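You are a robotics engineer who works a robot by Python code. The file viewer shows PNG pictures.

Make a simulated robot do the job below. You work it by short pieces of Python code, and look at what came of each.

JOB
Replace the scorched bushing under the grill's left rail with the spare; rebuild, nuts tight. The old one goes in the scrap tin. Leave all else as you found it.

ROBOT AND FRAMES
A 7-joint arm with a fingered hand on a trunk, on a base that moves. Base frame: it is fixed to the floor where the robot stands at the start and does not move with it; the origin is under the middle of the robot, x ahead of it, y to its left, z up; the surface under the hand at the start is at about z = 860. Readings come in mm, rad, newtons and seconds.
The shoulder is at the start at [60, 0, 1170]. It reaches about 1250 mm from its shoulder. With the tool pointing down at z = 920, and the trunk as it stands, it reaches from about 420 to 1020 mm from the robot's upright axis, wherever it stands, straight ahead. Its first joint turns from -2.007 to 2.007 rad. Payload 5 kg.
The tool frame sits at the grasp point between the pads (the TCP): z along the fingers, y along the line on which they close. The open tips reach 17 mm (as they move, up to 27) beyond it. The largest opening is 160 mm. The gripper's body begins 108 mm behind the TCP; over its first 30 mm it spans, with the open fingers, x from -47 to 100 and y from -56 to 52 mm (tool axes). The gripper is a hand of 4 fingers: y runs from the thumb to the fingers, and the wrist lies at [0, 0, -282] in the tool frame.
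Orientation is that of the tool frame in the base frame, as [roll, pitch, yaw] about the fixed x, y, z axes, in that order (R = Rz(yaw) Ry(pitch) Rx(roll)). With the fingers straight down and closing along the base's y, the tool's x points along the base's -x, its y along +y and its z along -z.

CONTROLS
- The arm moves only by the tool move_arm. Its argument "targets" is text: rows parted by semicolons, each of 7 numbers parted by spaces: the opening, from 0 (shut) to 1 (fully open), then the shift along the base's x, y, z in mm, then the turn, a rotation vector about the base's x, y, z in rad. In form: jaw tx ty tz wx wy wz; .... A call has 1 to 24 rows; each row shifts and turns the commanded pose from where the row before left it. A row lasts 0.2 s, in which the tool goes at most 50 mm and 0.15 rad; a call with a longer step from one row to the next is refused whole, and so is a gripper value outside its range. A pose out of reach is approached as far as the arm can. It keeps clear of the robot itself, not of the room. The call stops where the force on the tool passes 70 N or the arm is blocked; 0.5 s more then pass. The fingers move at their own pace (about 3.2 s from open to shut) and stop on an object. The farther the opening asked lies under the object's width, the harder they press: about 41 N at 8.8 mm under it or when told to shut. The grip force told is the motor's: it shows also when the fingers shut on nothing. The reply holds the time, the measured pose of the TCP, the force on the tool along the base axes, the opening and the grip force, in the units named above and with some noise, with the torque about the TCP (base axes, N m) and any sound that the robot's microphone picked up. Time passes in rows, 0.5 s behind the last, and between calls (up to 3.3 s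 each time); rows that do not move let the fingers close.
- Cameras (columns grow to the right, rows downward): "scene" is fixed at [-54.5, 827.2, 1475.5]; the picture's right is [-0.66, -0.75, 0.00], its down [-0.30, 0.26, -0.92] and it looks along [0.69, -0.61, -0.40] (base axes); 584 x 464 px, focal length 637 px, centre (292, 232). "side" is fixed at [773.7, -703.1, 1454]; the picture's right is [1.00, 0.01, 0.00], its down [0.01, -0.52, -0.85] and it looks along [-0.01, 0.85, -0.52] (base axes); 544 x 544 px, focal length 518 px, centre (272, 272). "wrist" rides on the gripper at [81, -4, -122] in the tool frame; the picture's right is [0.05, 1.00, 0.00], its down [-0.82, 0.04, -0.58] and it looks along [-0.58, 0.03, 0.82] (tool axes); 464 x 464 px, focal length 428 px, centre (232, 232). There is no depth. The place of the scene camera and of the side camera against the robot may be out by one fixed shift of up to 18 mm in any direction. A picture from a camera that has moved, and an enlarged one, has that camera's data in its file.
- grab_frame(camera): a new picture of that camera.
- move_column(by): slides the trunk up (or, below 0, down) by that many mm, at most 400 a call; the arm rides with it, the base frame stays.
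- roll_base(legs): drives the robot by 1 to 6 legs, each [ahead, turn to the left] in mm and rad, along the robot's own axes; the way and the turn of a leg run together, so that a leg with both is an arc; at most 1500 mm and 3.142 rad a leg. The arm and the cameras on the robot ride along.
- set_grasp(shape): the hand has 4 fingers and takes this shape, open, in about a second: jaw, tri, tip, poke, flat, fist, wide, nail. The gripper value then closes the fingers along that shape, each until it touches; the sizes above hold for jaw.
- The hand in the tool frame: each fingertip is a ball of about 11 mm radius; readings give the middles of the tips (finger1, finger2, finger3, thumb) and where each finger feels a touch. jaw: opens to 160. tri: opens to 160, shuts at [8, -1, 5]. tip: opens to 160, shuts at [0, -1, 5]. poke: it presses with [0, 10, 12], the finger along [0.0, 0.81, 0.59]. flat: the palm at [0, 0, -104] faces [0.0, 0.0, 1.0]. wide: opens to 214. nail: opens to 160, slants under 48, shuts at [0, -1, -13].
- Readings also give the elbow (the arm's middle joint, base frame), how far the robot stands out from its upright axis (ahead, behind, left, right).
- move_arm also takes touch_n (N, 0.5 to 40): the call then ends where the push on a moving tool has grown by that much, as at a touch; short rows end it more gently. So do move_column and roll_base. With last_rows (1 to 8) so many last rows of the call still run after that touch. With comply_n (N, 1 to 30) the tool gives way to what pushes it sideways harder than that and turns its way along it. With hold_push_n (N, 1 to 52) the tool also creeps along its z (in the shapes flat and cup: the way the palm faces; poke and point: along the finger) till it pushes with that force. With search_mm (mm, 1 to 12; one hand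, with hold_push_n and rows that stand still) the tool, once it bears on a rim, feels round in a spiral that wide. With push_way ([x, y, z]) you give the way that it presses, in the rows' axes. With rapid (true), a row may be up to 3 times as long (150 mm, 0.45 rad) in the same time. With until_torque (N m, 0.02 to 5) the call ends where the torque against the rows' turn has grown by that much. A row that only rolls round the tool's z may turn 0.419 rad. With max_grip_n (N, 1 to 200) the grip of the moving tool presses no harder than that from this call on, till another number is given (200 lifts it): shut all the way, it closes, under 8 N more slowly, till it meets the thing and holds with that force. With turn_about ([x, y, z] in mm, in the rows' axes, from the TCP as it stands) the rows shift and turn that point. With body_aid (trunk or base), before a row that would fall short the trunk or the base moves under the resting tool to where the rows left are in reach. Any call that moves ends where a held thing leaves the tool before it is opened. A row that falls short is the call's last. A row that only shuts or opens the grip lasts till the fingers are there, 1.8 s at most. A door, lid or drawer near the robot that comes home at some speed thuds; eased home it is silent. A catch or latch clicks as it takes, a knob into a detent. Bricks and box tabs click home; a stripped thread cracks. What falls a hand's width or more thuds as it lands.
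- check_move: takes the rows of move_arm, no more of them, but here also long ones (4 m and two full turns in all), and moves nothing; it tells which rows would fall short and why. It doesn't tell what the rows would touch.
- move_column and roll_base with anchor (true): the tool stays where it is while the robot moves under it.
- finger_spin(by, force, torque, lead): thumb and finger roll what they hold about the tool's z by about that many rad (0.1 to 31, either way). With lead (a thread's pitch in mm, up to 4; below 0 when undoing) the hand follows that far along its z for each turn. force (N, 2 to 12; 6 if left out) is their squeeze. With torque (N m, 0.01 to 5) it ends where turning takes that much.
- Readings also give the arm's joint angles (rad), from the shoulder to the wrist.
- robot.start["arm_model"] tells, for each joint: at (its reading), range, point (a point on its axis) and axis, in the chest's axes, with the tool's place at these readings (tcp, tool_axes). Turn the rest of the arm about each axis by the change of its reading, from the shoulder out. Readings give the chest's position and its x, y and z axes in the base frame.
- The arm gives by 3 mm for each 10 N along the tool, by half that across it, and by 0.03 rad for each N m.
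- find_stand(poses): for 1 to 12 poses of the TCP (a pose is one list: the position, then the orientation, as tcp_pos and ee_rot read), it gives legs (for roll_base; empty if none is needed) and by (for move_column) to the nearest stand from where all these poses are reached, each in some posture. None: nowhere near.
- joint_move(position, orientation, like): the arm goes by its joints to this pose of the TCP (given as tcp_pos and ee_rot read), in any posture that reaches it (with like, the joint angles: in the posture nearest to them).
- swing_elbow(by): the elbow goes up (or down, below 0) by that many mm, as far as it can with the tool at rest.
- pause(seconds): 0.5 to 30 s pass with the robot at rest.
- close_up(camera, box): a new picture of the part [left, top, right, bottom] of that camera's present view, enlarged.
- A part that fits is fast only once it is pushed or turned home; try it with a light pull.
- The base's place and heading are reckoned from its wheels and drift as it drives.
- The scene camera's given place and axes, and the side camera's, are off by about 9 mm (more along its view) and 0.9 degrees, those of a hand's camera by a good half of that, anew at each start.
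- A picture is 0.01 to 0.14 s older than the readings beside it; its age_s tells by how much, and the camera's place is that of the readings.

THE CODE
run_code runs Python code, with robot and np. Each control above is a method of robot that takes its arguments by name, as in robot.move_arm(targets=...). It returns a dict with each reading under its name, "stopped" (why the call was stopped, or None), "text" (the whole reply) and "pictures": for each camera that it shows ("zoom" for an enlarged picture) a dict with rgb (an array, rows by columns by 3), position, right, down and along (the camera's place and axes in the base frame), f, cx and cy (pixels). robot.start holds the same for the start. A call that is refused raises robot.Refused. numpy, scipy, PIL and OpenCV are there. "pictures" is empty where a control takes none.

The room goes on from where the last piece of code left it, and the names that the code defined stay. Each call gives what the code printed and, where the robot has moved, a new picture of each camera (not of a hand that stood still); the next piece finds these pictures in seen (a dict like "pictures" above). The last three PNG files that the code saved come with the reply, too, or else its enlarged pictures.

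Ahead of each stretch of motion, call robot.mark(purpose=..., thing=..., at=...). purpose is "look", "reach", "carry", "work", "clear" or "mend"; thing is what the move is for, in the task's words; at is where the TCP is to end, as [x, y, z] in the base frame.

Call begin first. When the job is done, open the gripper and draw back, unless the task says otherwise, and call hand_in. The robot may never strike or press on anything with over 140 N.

Request:
begin()

```text
The code runs in /workdir/runs/start0.
time: 0.0
tcp_pos: [620.0, 107.3, 1080.9]
ee_rot: [-3.139, -0.001, -3.142]
contact_force: [0.9, -0.3, -0.5]
moment: [-0.02, 0.03, 0.01]
finger_gap: 160.3
finger_force: 0.1
shape: jaw
fingertips: [[30.0, 90.0, 7.4], [0.3, 90.2, 6.9], [-30.7, 90.5, 7.4], [-0.3, -91.5, 3.7]]
joint angles: [-0.042, 0.314, 0.175, 1.976, -0.073, 0.857, -1.314]
elbow: [253.2, 18.4, 1632.3]
trunk travel left (down, up): [-525.0, 465.0]
robot x, y, heading: [-1.5, -2.4, -0.0]
stands out: [682.0, 310.0, 350.0, 350.0]
chest position: [1.3, -1.0, 1170.6]
chest axes: [[1.0, 0.0, -0.0001], [0.0, 1.0, -0.0001], [0.0001, 0.0001, 1.0]]
at 0 s; pictures: scene, wrist, side
```

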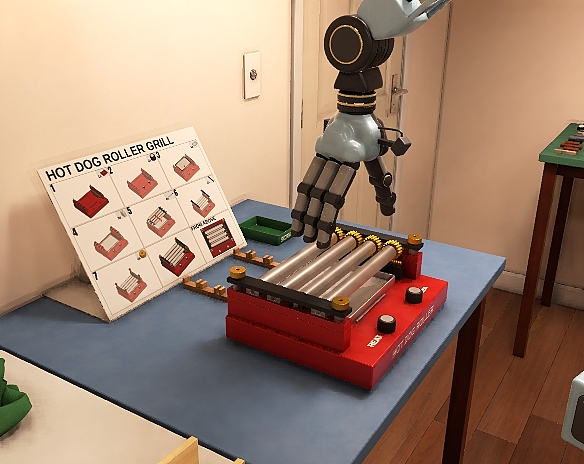

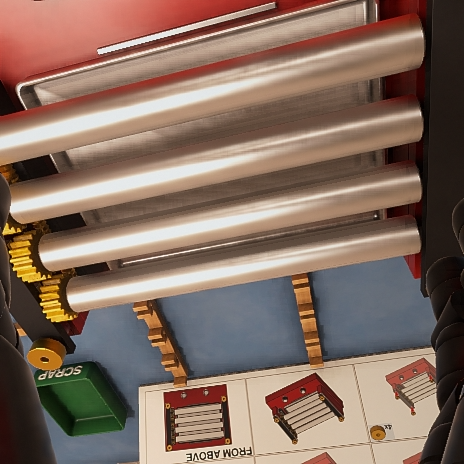

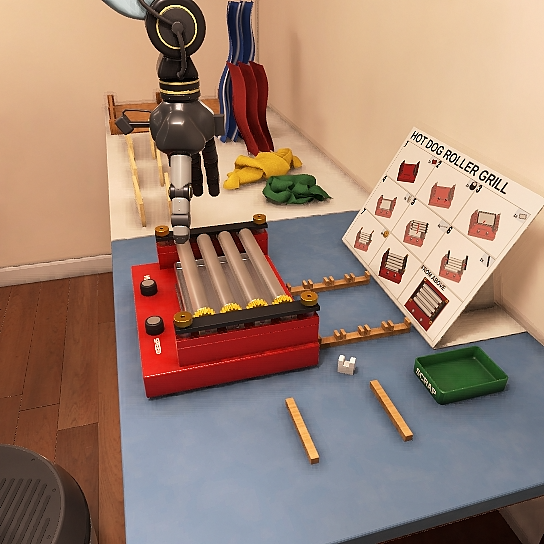

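```python
from PIL import Image
import numpy as np
print(robot.start.keys())
print(robot.start['arm_model'])
def save(p,name,scale=1):
    im=Image.fromarray(np.asarray(p['rgb']).astype(np.uint8))
    if scale!=1: im=im.resize((int(im.width*scale),int(im.height*scale)),Image.LANCZOS)
    im.save(name)
def cu(cam,box,name,scale=1):
    r=robot.close_up(camera=cam,box=box)
    p=r['pictures']['zoom']
    save(p,name,scale)
    return p
p=cu('scene',[30,115,250,330],'a.png',1.5)
print({k:v for k,v in p.items() if k!='rgb'},p['rgb'].shape)
p=cu('side',[335,120,544,350],'b.png',1.5)
p=cu('side',[130,200,350,410],'c.png',1.5)
```

```text
dict_keys(['stopped', 'text', 'time', 'tcp_pos', 'ee_rot', 'contact_force', 'moment', 'finger_gap', 'finger_force', 'shape', 'fingertips', 'joint angles', 'elbow', 'trunk travel left (down, up)', 'robot x, y, heading', 'stands out', 'chest position', 'chest axes', 'pictures', 'arm_model'])
{'at': [-0.04136, 0.31451, 0.17523, 1.97606, -0.07295, 0.85678, -1.31476], 'range': [[-1.95477, 1.95477], [-0.31416, 2.70526], [-2.56563, 2.56563], [0.03491, 2.56563], [-2.86234, 2.86234], [-2.00713, 2.00713], [-3.00197, 3.00197]], 'point': [[59.9, -0.1, -99.9], [59.9, -0.1, 0.1], [106.2, 1.8, 142.5], [254.3, 15.4, 461.6], [390.2, 47.7, 397.6], [619.4, 107.4, 192.4], [619.4, 107.4, 122.4]], 'axis': [[0.0001, 0.0001, -1.0], [-0.0413, 0.9991, 0.0001], [0.3091, 0.0127, 0.951], [-0.2064, 0.977, 0.054], [0.7313, 0.1907, -0.6548], [-0.2532, 0.9674, -0.001], [0.0003, -0.001, -1.0]], 'slides': [False, False, False, False, False, False, False], 'tcp': [619.5, 107.1, -89.3], 'tool_axes': [[-1.0, 0.0, -0.0003], [0.0, 1.0, -0.001], [0.0003, -0.001, -1.0]]}
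{'position': array([ -54.5,  827.2, 1475.5]), 'right': array([-0.661 , -0.7504,  0.    ]), 'down': array([-0.297 ,  0.2616, -0.9183]), 'along': array([ 0.6891, -0.6071, -0.3958]), 'f': 1375.6, 'cx': 620.0, 'cy': 252.5, 'age_s': 0.124} (464, 584, 3)
at 0 s; pictures: a.png, b.png, c.png
```

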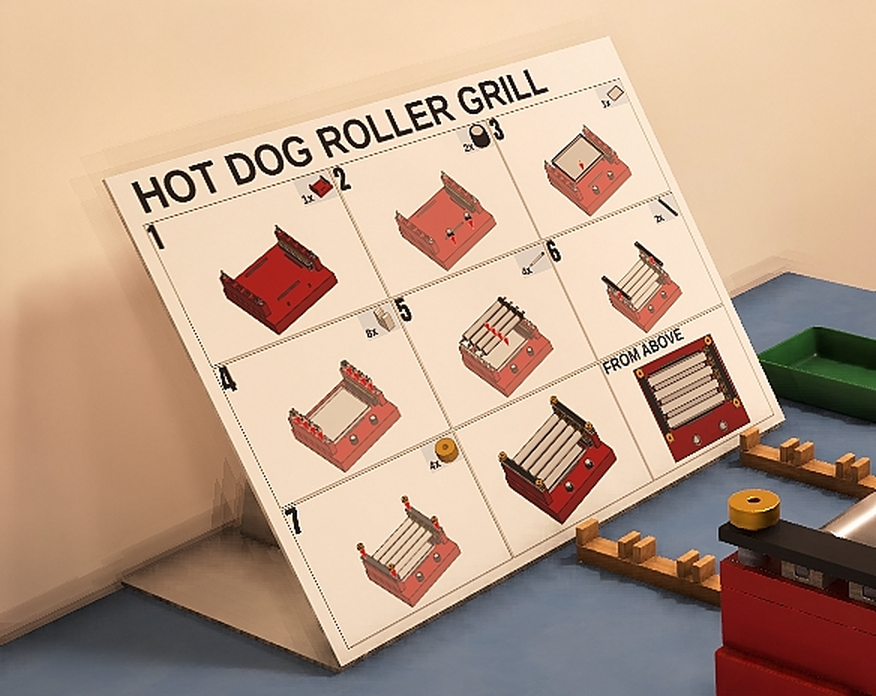

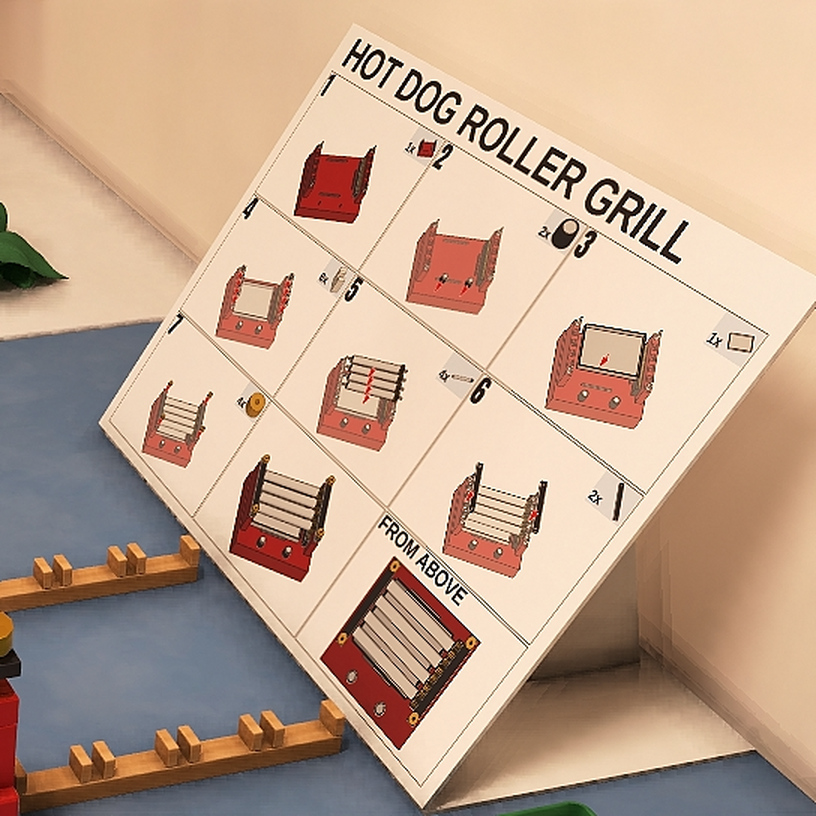

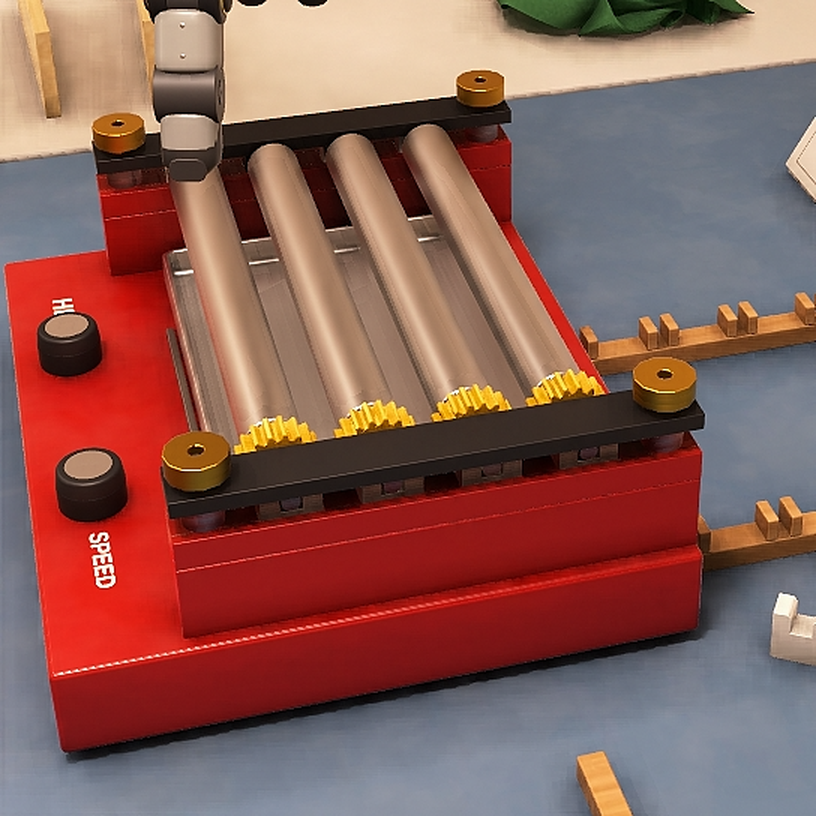

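```python
p=cu('scene',[220,250,360,360],'a.png',1.6)
p=cu('scene',[320,215,430,305],'b.png',1.6)
p=cu('side',[310,320,400,410],'c.png',1.5)
```

```text
at 0 s; pictures: a.png, b.png, c.png
```

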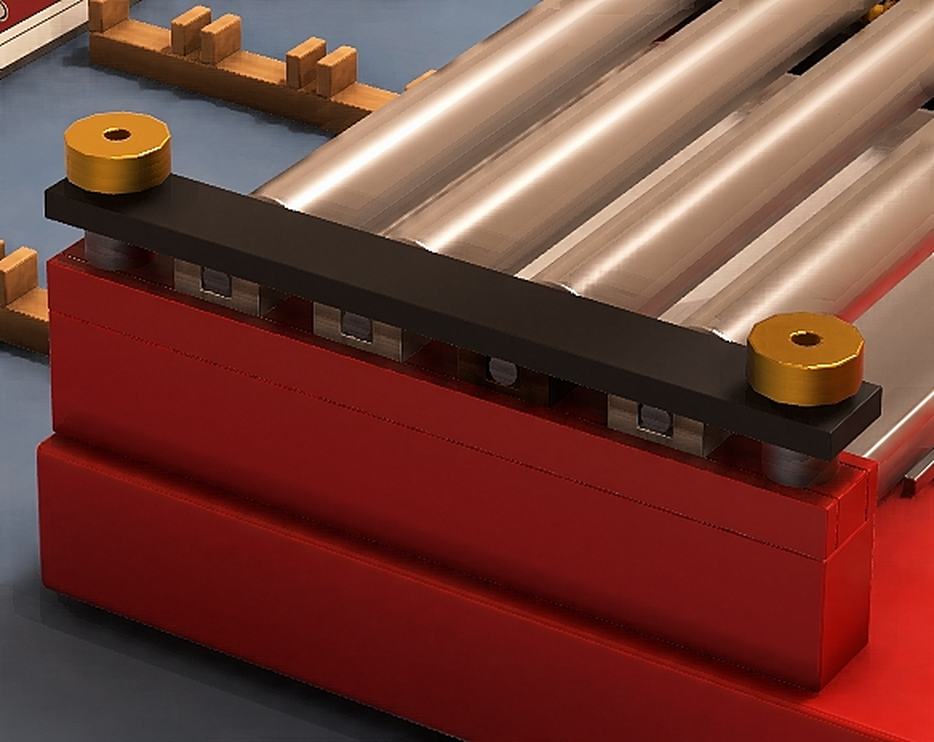

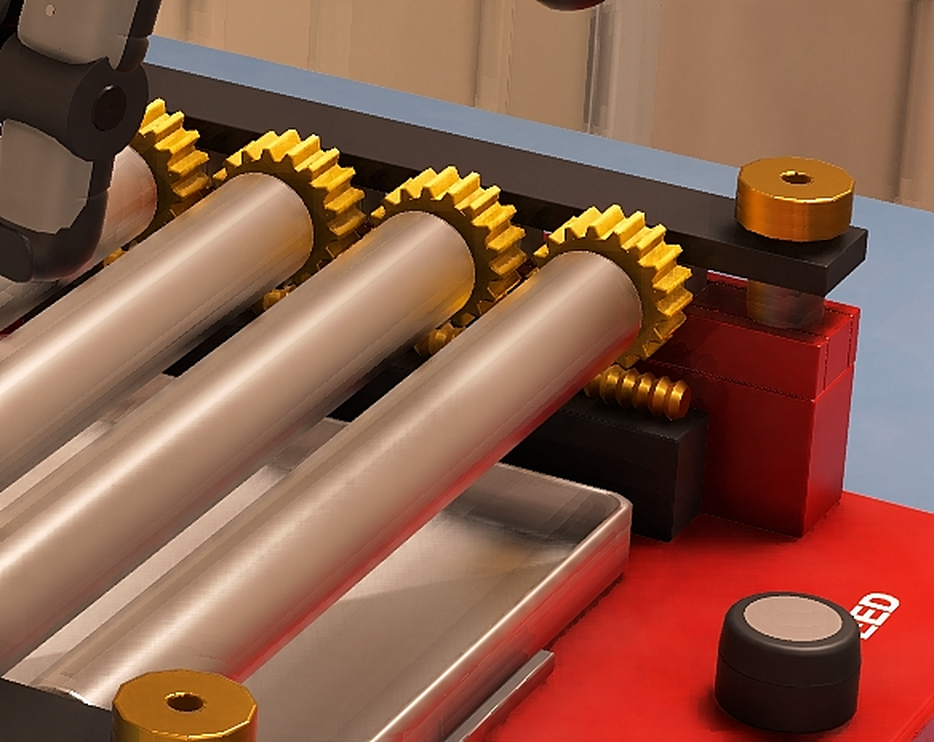

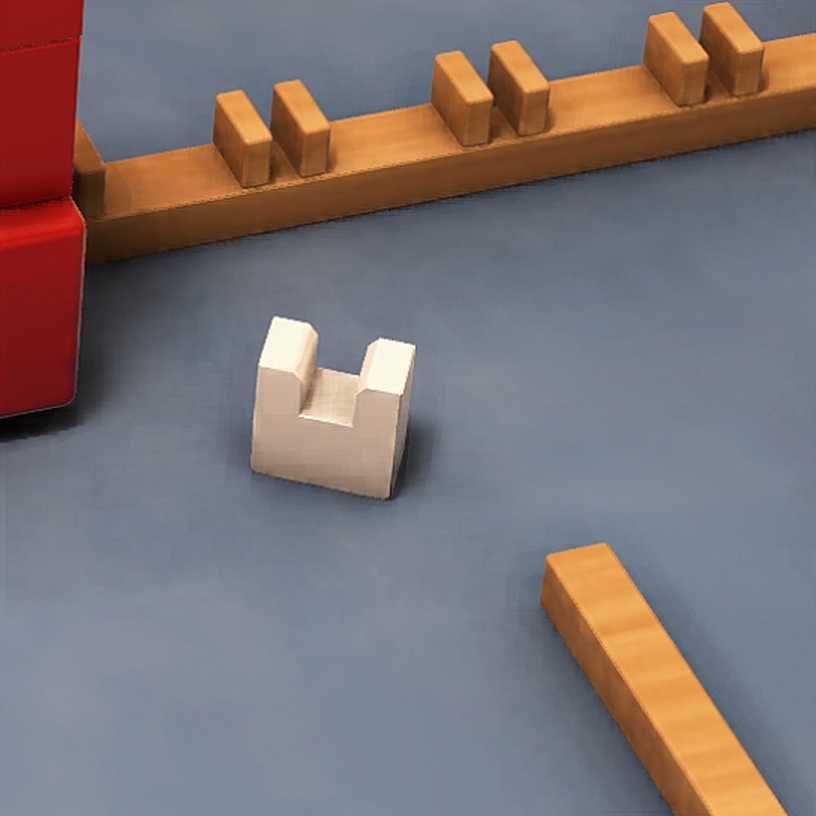

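```python
p=cu('scene',[80,185,175,260],'a.png',1.6)
p=cu('scene',[150,170,245,245],'b.png',1.6)
p=cu('side',[380,250,470,340],'c.png',1.6)
```

```text
at 0 s; pictures: a.png, b.png, c.png
```

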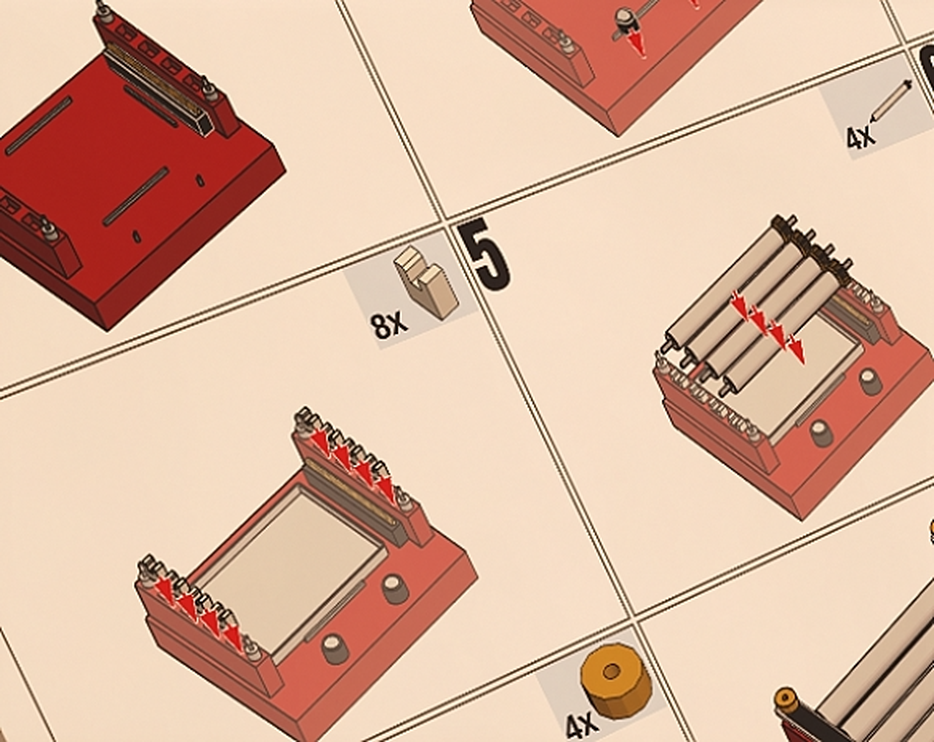

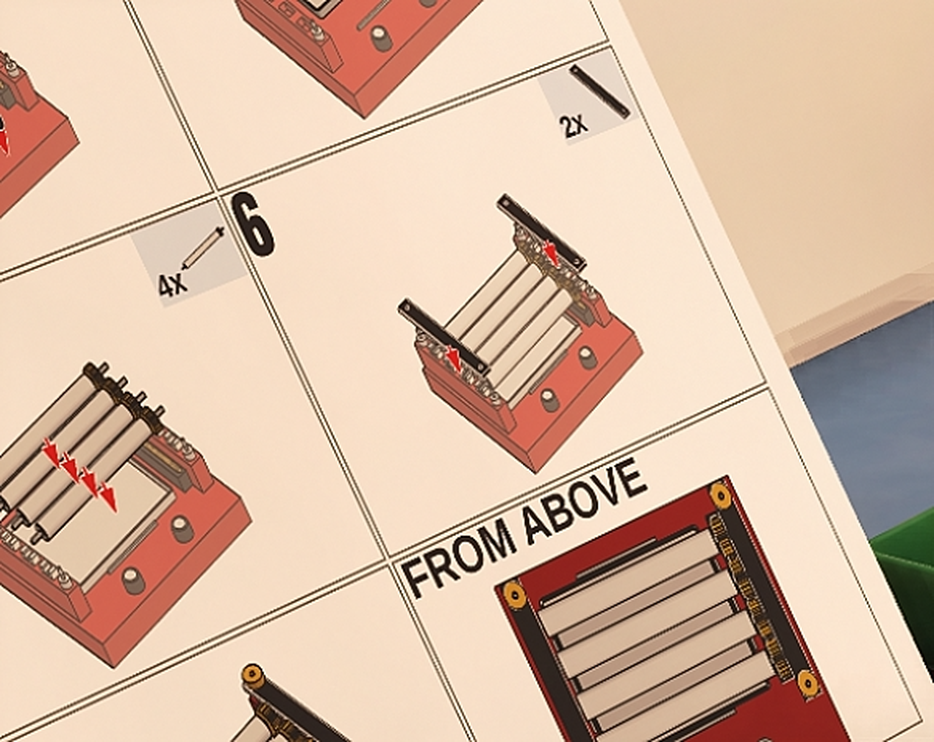

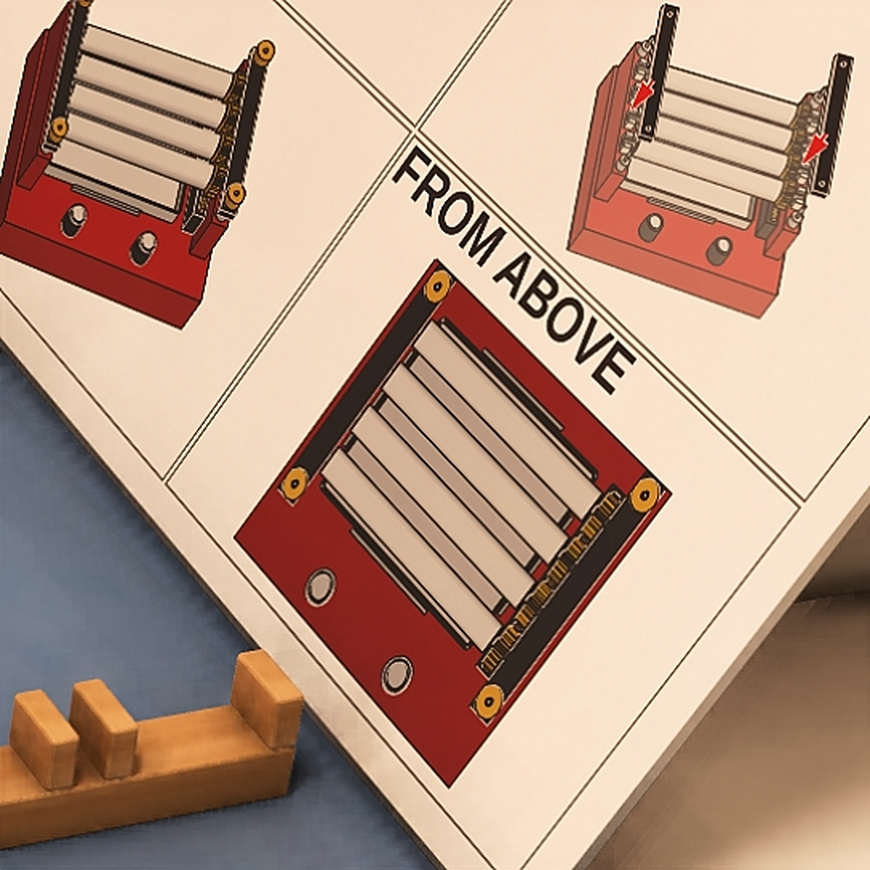

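```python
import cv2
from scipy.spatial.transform import Rotation as Rot
from scipy.optimize import least_squares
from PIL import ImageDraw
C={}
def reg(p,name,scale=1.0,cam=None):
    c={k:(np.array(p[k],float) if k in('position','right','down','along') else p[k]) for k in ('position','right','down','along','f','cx','cy')}
    c['f']*=scale; c['cx']*=scale; c['cy']*=scale; c['cam']=cam
    im=Image.fromarray(np.asarray(p['rgb']).astype(np.uint8))
    if scale!=1: im=im.resize((int(round(im.width*scale)),int(round(im.height*scale))),Image.LANCZOS)
    c['im']=im
    C[name]=c
    return c
def zoom(cam,box,name,scale=1.5,show=True):
    p=robot.close_up(camera=cam,box=box)['pictures']['zoom']
    c=reg(p,name,scale,cam)
    if show: c['im'].save(name+'.png')
    return c
def ray(c,uv):
    if isinstance(c,str): c=C[c]
    d=c['along']+c['right']*(uv[0]-c['cx'])/c['f']+c['down']*(uv[1]-c['cy'])/c['f']
    return c['position'],d/np.linalg.norm(d)
def proj(c,P):
    if isinstance(c,str): c=C[c]
    d=np.asarray(P,float)-c['position']
    z=d@c['along']
    return np.stack([c['cx']+c['f']*(d@c['right'])/z,c['cy']+c['f']*(d@c['down'])/z],-1)
def tri(*obs):
    A=np.zeros((3,3));b=np.zeros(3);rs=[]
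    for c,uv in obs:
        o,d=ray(c,uv);M=np.eye(3)-np.outer(d,d);A+=M;b+=M@o;rs.append((o,M))
    P=np.linalg.solve(A,b)
    return P,[float(np.linalg.norm(M@(P-o))) for o,M in rs]
def onz(c,uv,z):
    o,d=ray(c,uv);return o+d*(z-o[2])/d[2]
np.set_printoptions(precision=2,suppress=True)
for k,p in robot.start['pictures'].items():
    reg(p,k+'0',1,k); print(k,{a:np.round(b,4).tolist() for a,b in p.items() if a!='rgb'})
zoom('scene',[215,215,455,400],'s1',2)
zoom('side',[135,190,345,400],'d1',2)
zoom('wrist',[0,0,464,464],'w1',2)
```

```text
scene {'position': [-54.5, 827.2, 1475.5], 'right': [-0.661, -0.7504, 0.0], 'down': [-0.297, 0.2616, -0.9183], 'along': [0.6891, -0.6071, -0.3958], 'f': 637.4, 'cx': 292.0, 'cy': 232.0, 'age_s': 0.124}
wrist {'position': [538.6, 102.5, 1202.9], 'right': [-0.0506, 0.9988, -0.0018], 'down': [0.8156, 0.0423, 0.5771], 'along': [0.5764, 0.0278, -0.8167], 'f': 427.6, 'cx': 232.0, 'cy': 232.0, 'age_s': 0.026}
side {'position': [773.7, -703.1, 1454.0], 'right': [0.9999, 0.0115, 0.0], 'down': [0.006, -0.5232, -0.8522], 'along': [-0.0098, 0.8521, -0.5232], 'f': 518.1, 'cx': 272.0, 'cy': 272.0, 'age_s': 0.06}
at 0 s; pictures: s1.png, d1.png, w1.png
```

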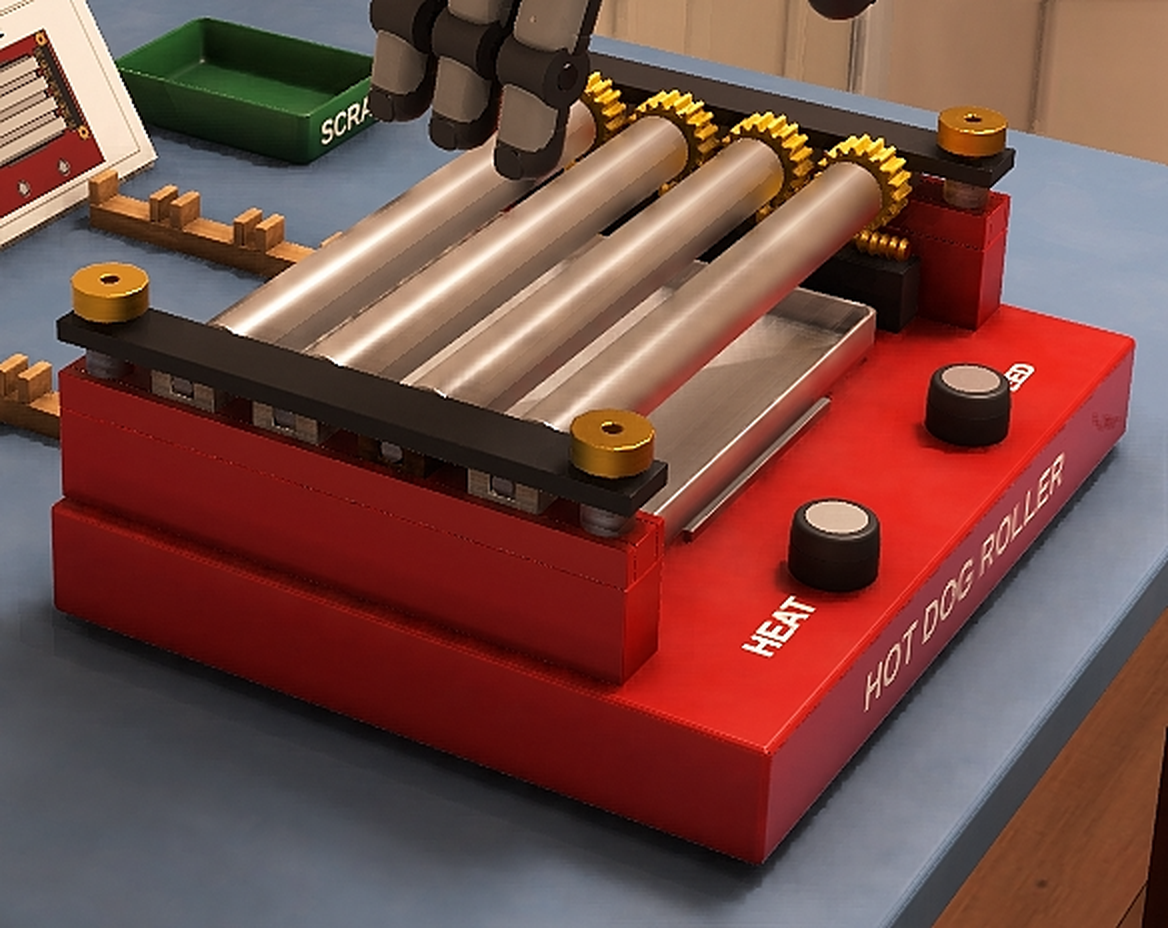

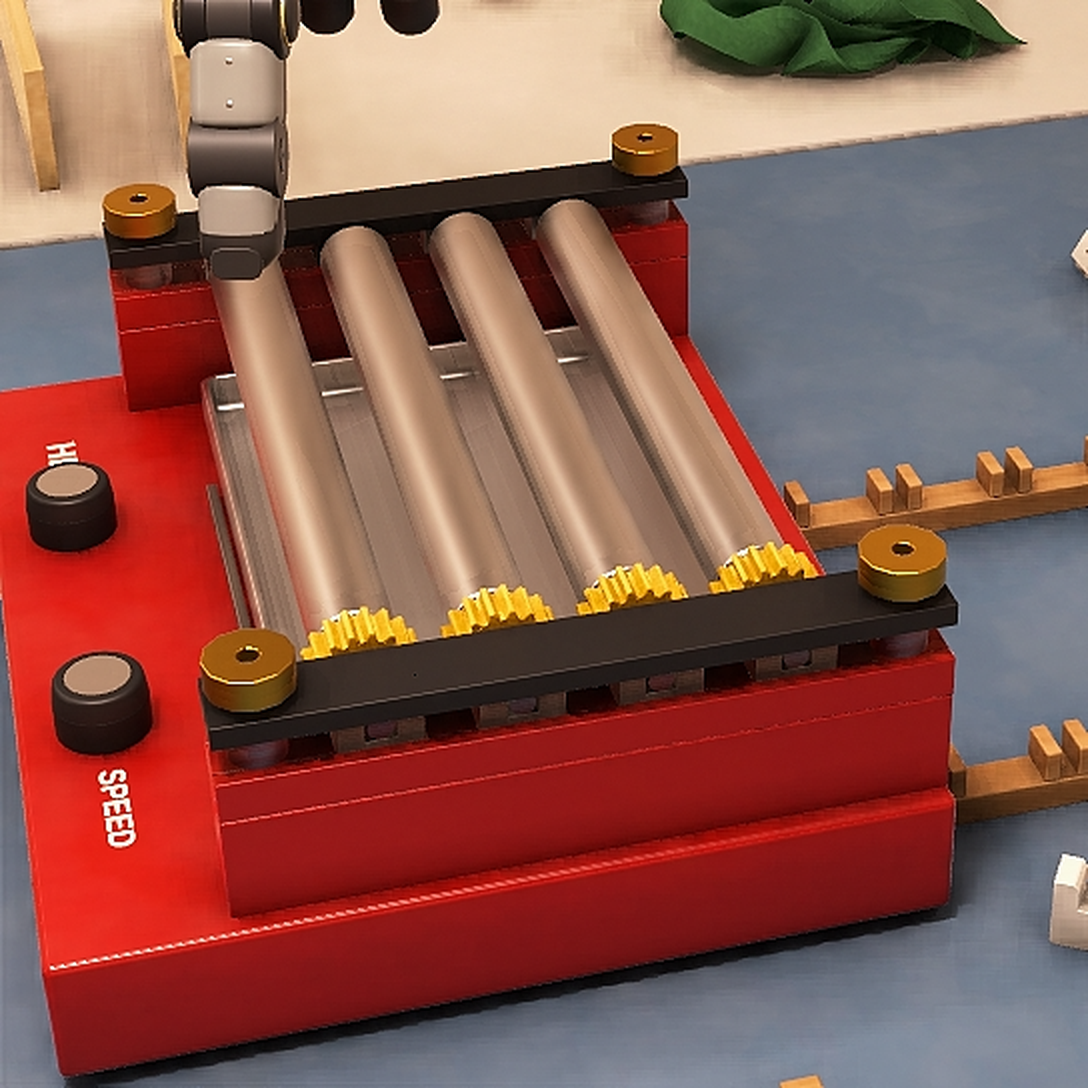

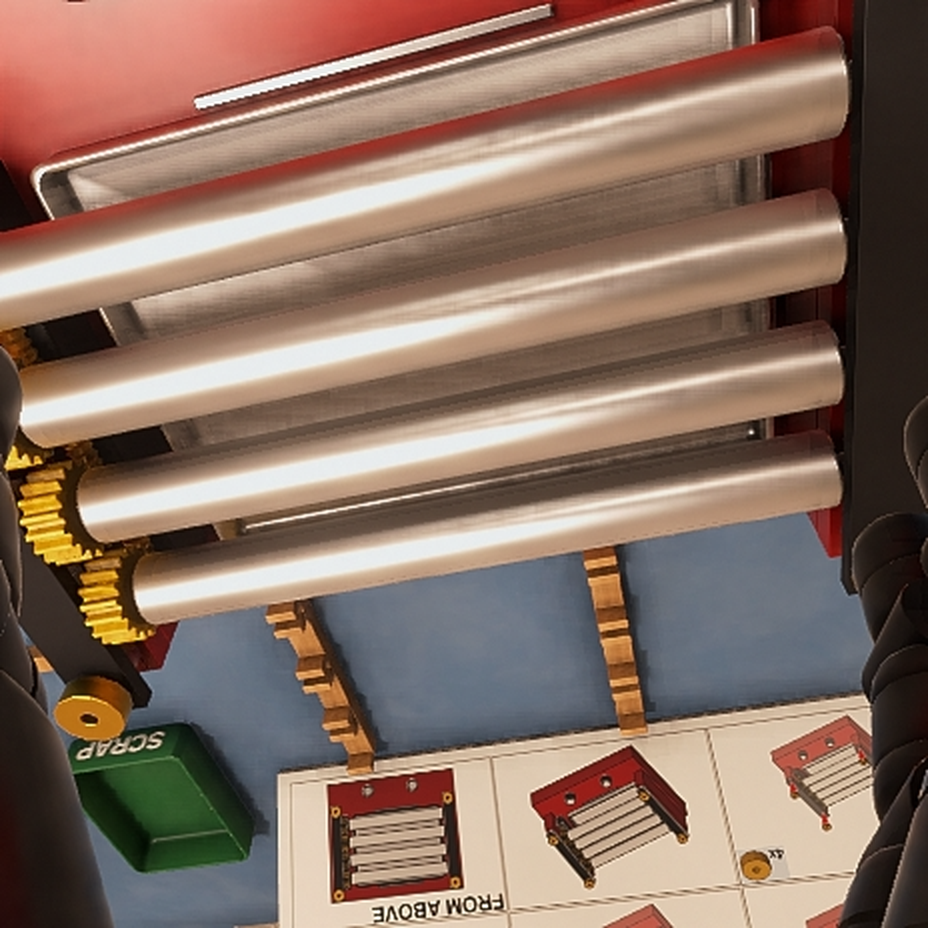

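```python
obs={
'LF':[('s1',(612,429)),('d1',(139,198))],
'LB':[('s1',(110,278)),('d1',(645,137))],
'RF':[('s1',(973,118)),('d1',(247,655))],
'RB':[('w1',(90,719)),('d1',(903,548))],
'knobH':[('s1',(836,517)),('d1',(67,480))],
'knobS':[('s1',(970,379)),('d1',(98,675))],
'baseRFtop':[('s1',(1134,338)),('d1',(47,968))],
}
for k,o in obs.items(): print(k,*tri(*o))
zoom('side',[270,255,520,505],'d2',2)
zoom('scene',[165,195,325,320],'s2',2)
zoom('scene',[275,100,435,255],'s3',2)
```

```text
LF [543.48 205.1  992.9 ] [4.119636143981518, 4.119636143981482]
LB [734.28 258.91 993.02] [4.126753488493487, 4.1267534884932955]
RF [628.46 -80.3  989.45] [5.0669296987888055, 5.066929698788699]
RB [821.66 -27.61 991.65] [4.5800780287453495, 4.580078028745484]
knobH [528.9  108.78 928.3 ] [3.7054959682845254, 3.705495968284599]
knobS [563.09  -5.47 926.49] [4.048568669792478, 4.048568669792523]
baseRFtop [ 567.94 -116.57  902.65] [4.06381512885006, 4.063815128850041]
at 0 s; pictures: d2.png, s2.png, s3.png
```

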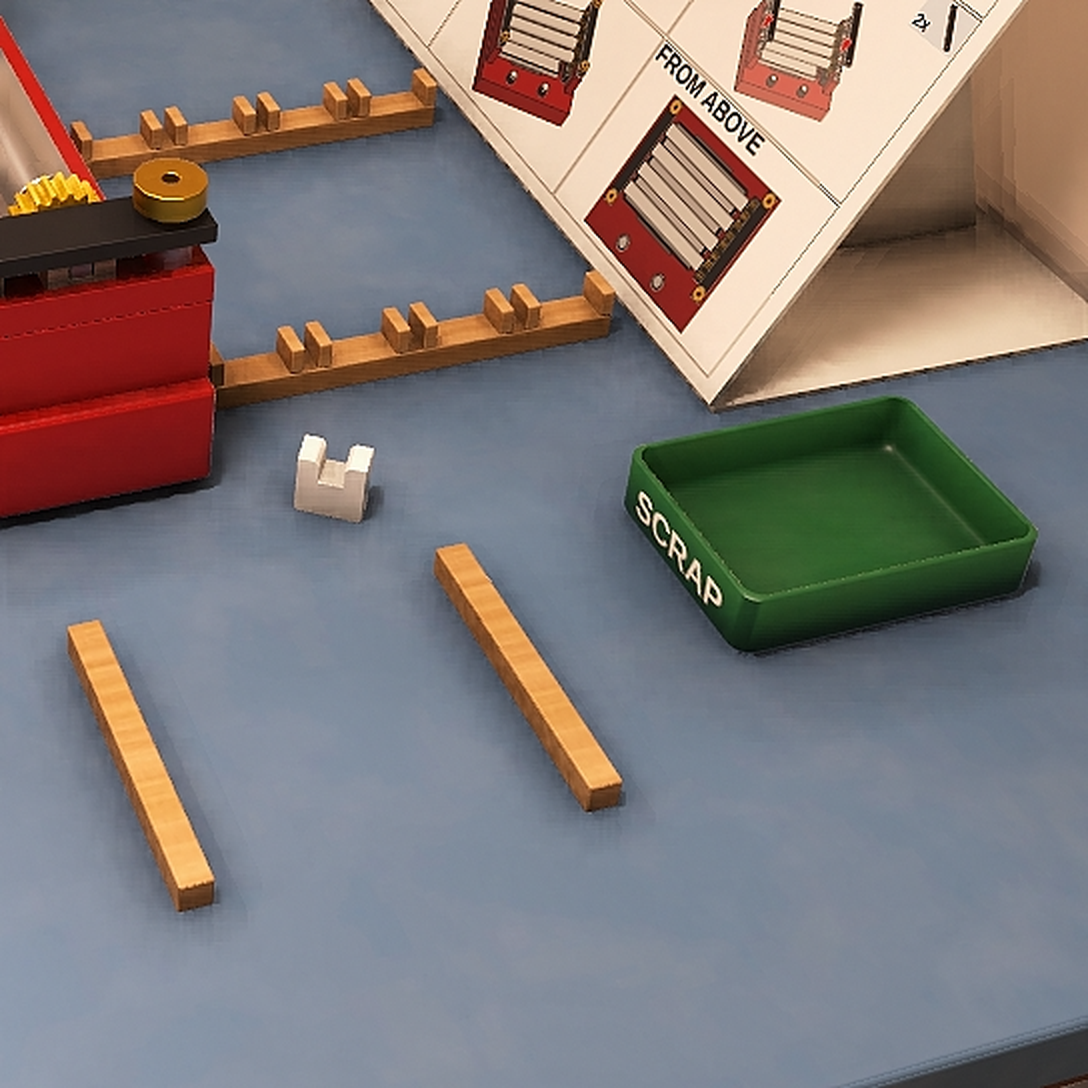

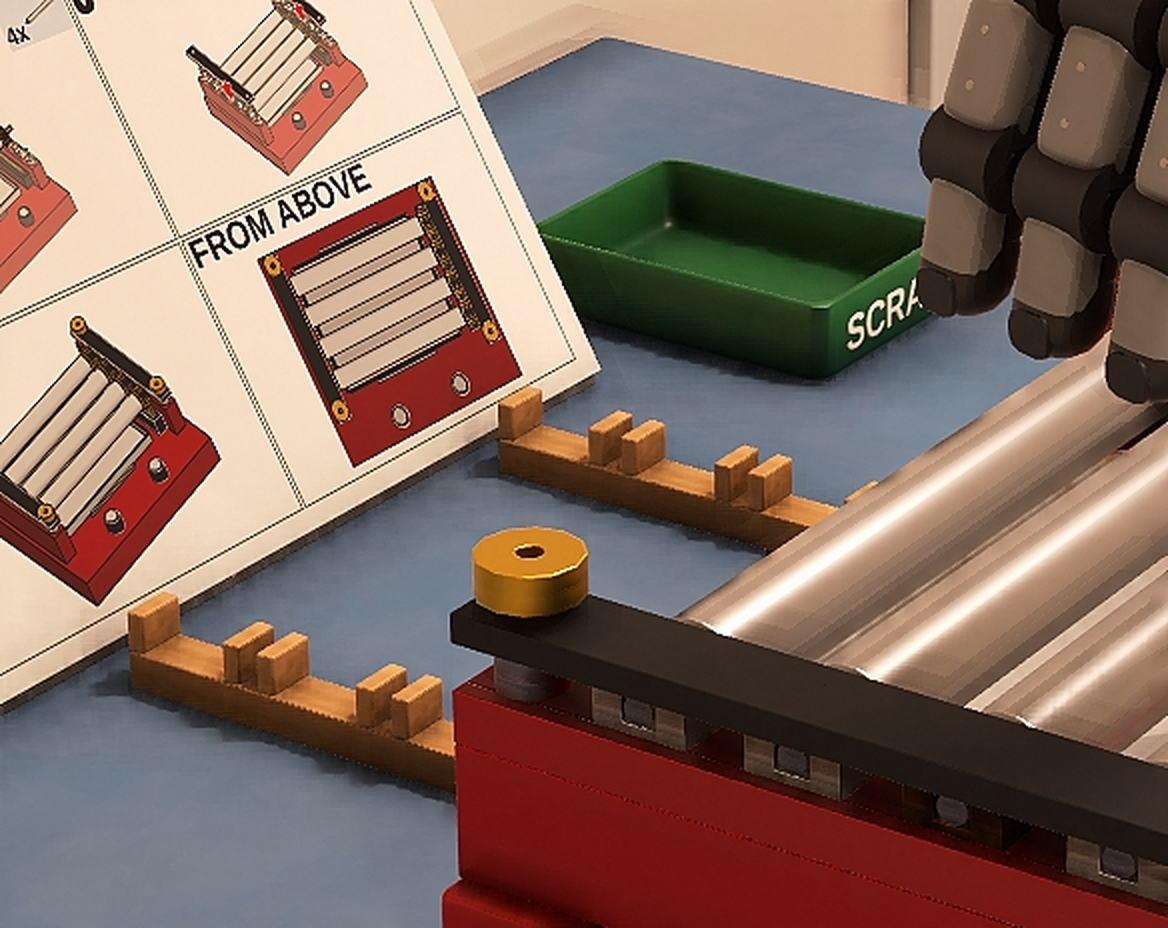

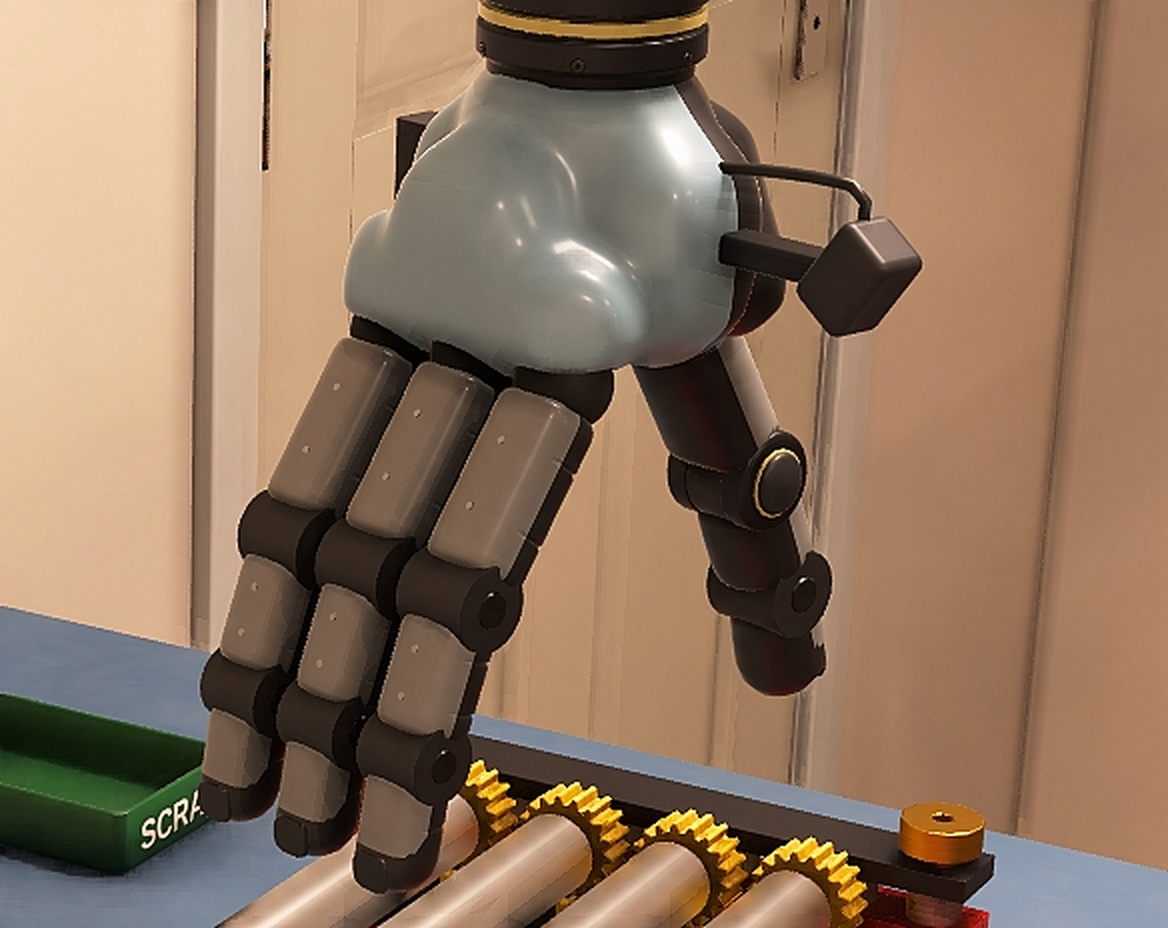

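```python
zoom('side',[105,90,265,250],'d3',2)
zoom('wrist',[0,250,214,464],'w2',2.3)
zoom('wrist',[230,240,444,454],'w3',2.3)
R0=Rot.from_euler('xyz',robot.start['ee_rot']).as_matrix()
tips0=np.array(robot.start['tcp_pos'])+np.array(robot.start['fingertips'])@R0.T
print(tips0, proj('s3',tips0), proj('d3',tips0))
```

```text
[[ 590.03  197.29 1073.3 ]
 [ 619.73  197.48 1073.77]
 [ 650.73  197.77 1073.23]
 [ 620.26   15.79 1077.44]] [[387.39 841.05]
 [308.76 805.11]
 [229.72 772.7 ]
 [764.16 628.92]] [[505.06 700.01]
 [612.92 698.63]
 [725.85 700.53]
 [505.13 993.78]]
at 0 s; pictures: d3.png, w2.png, w3.png
```

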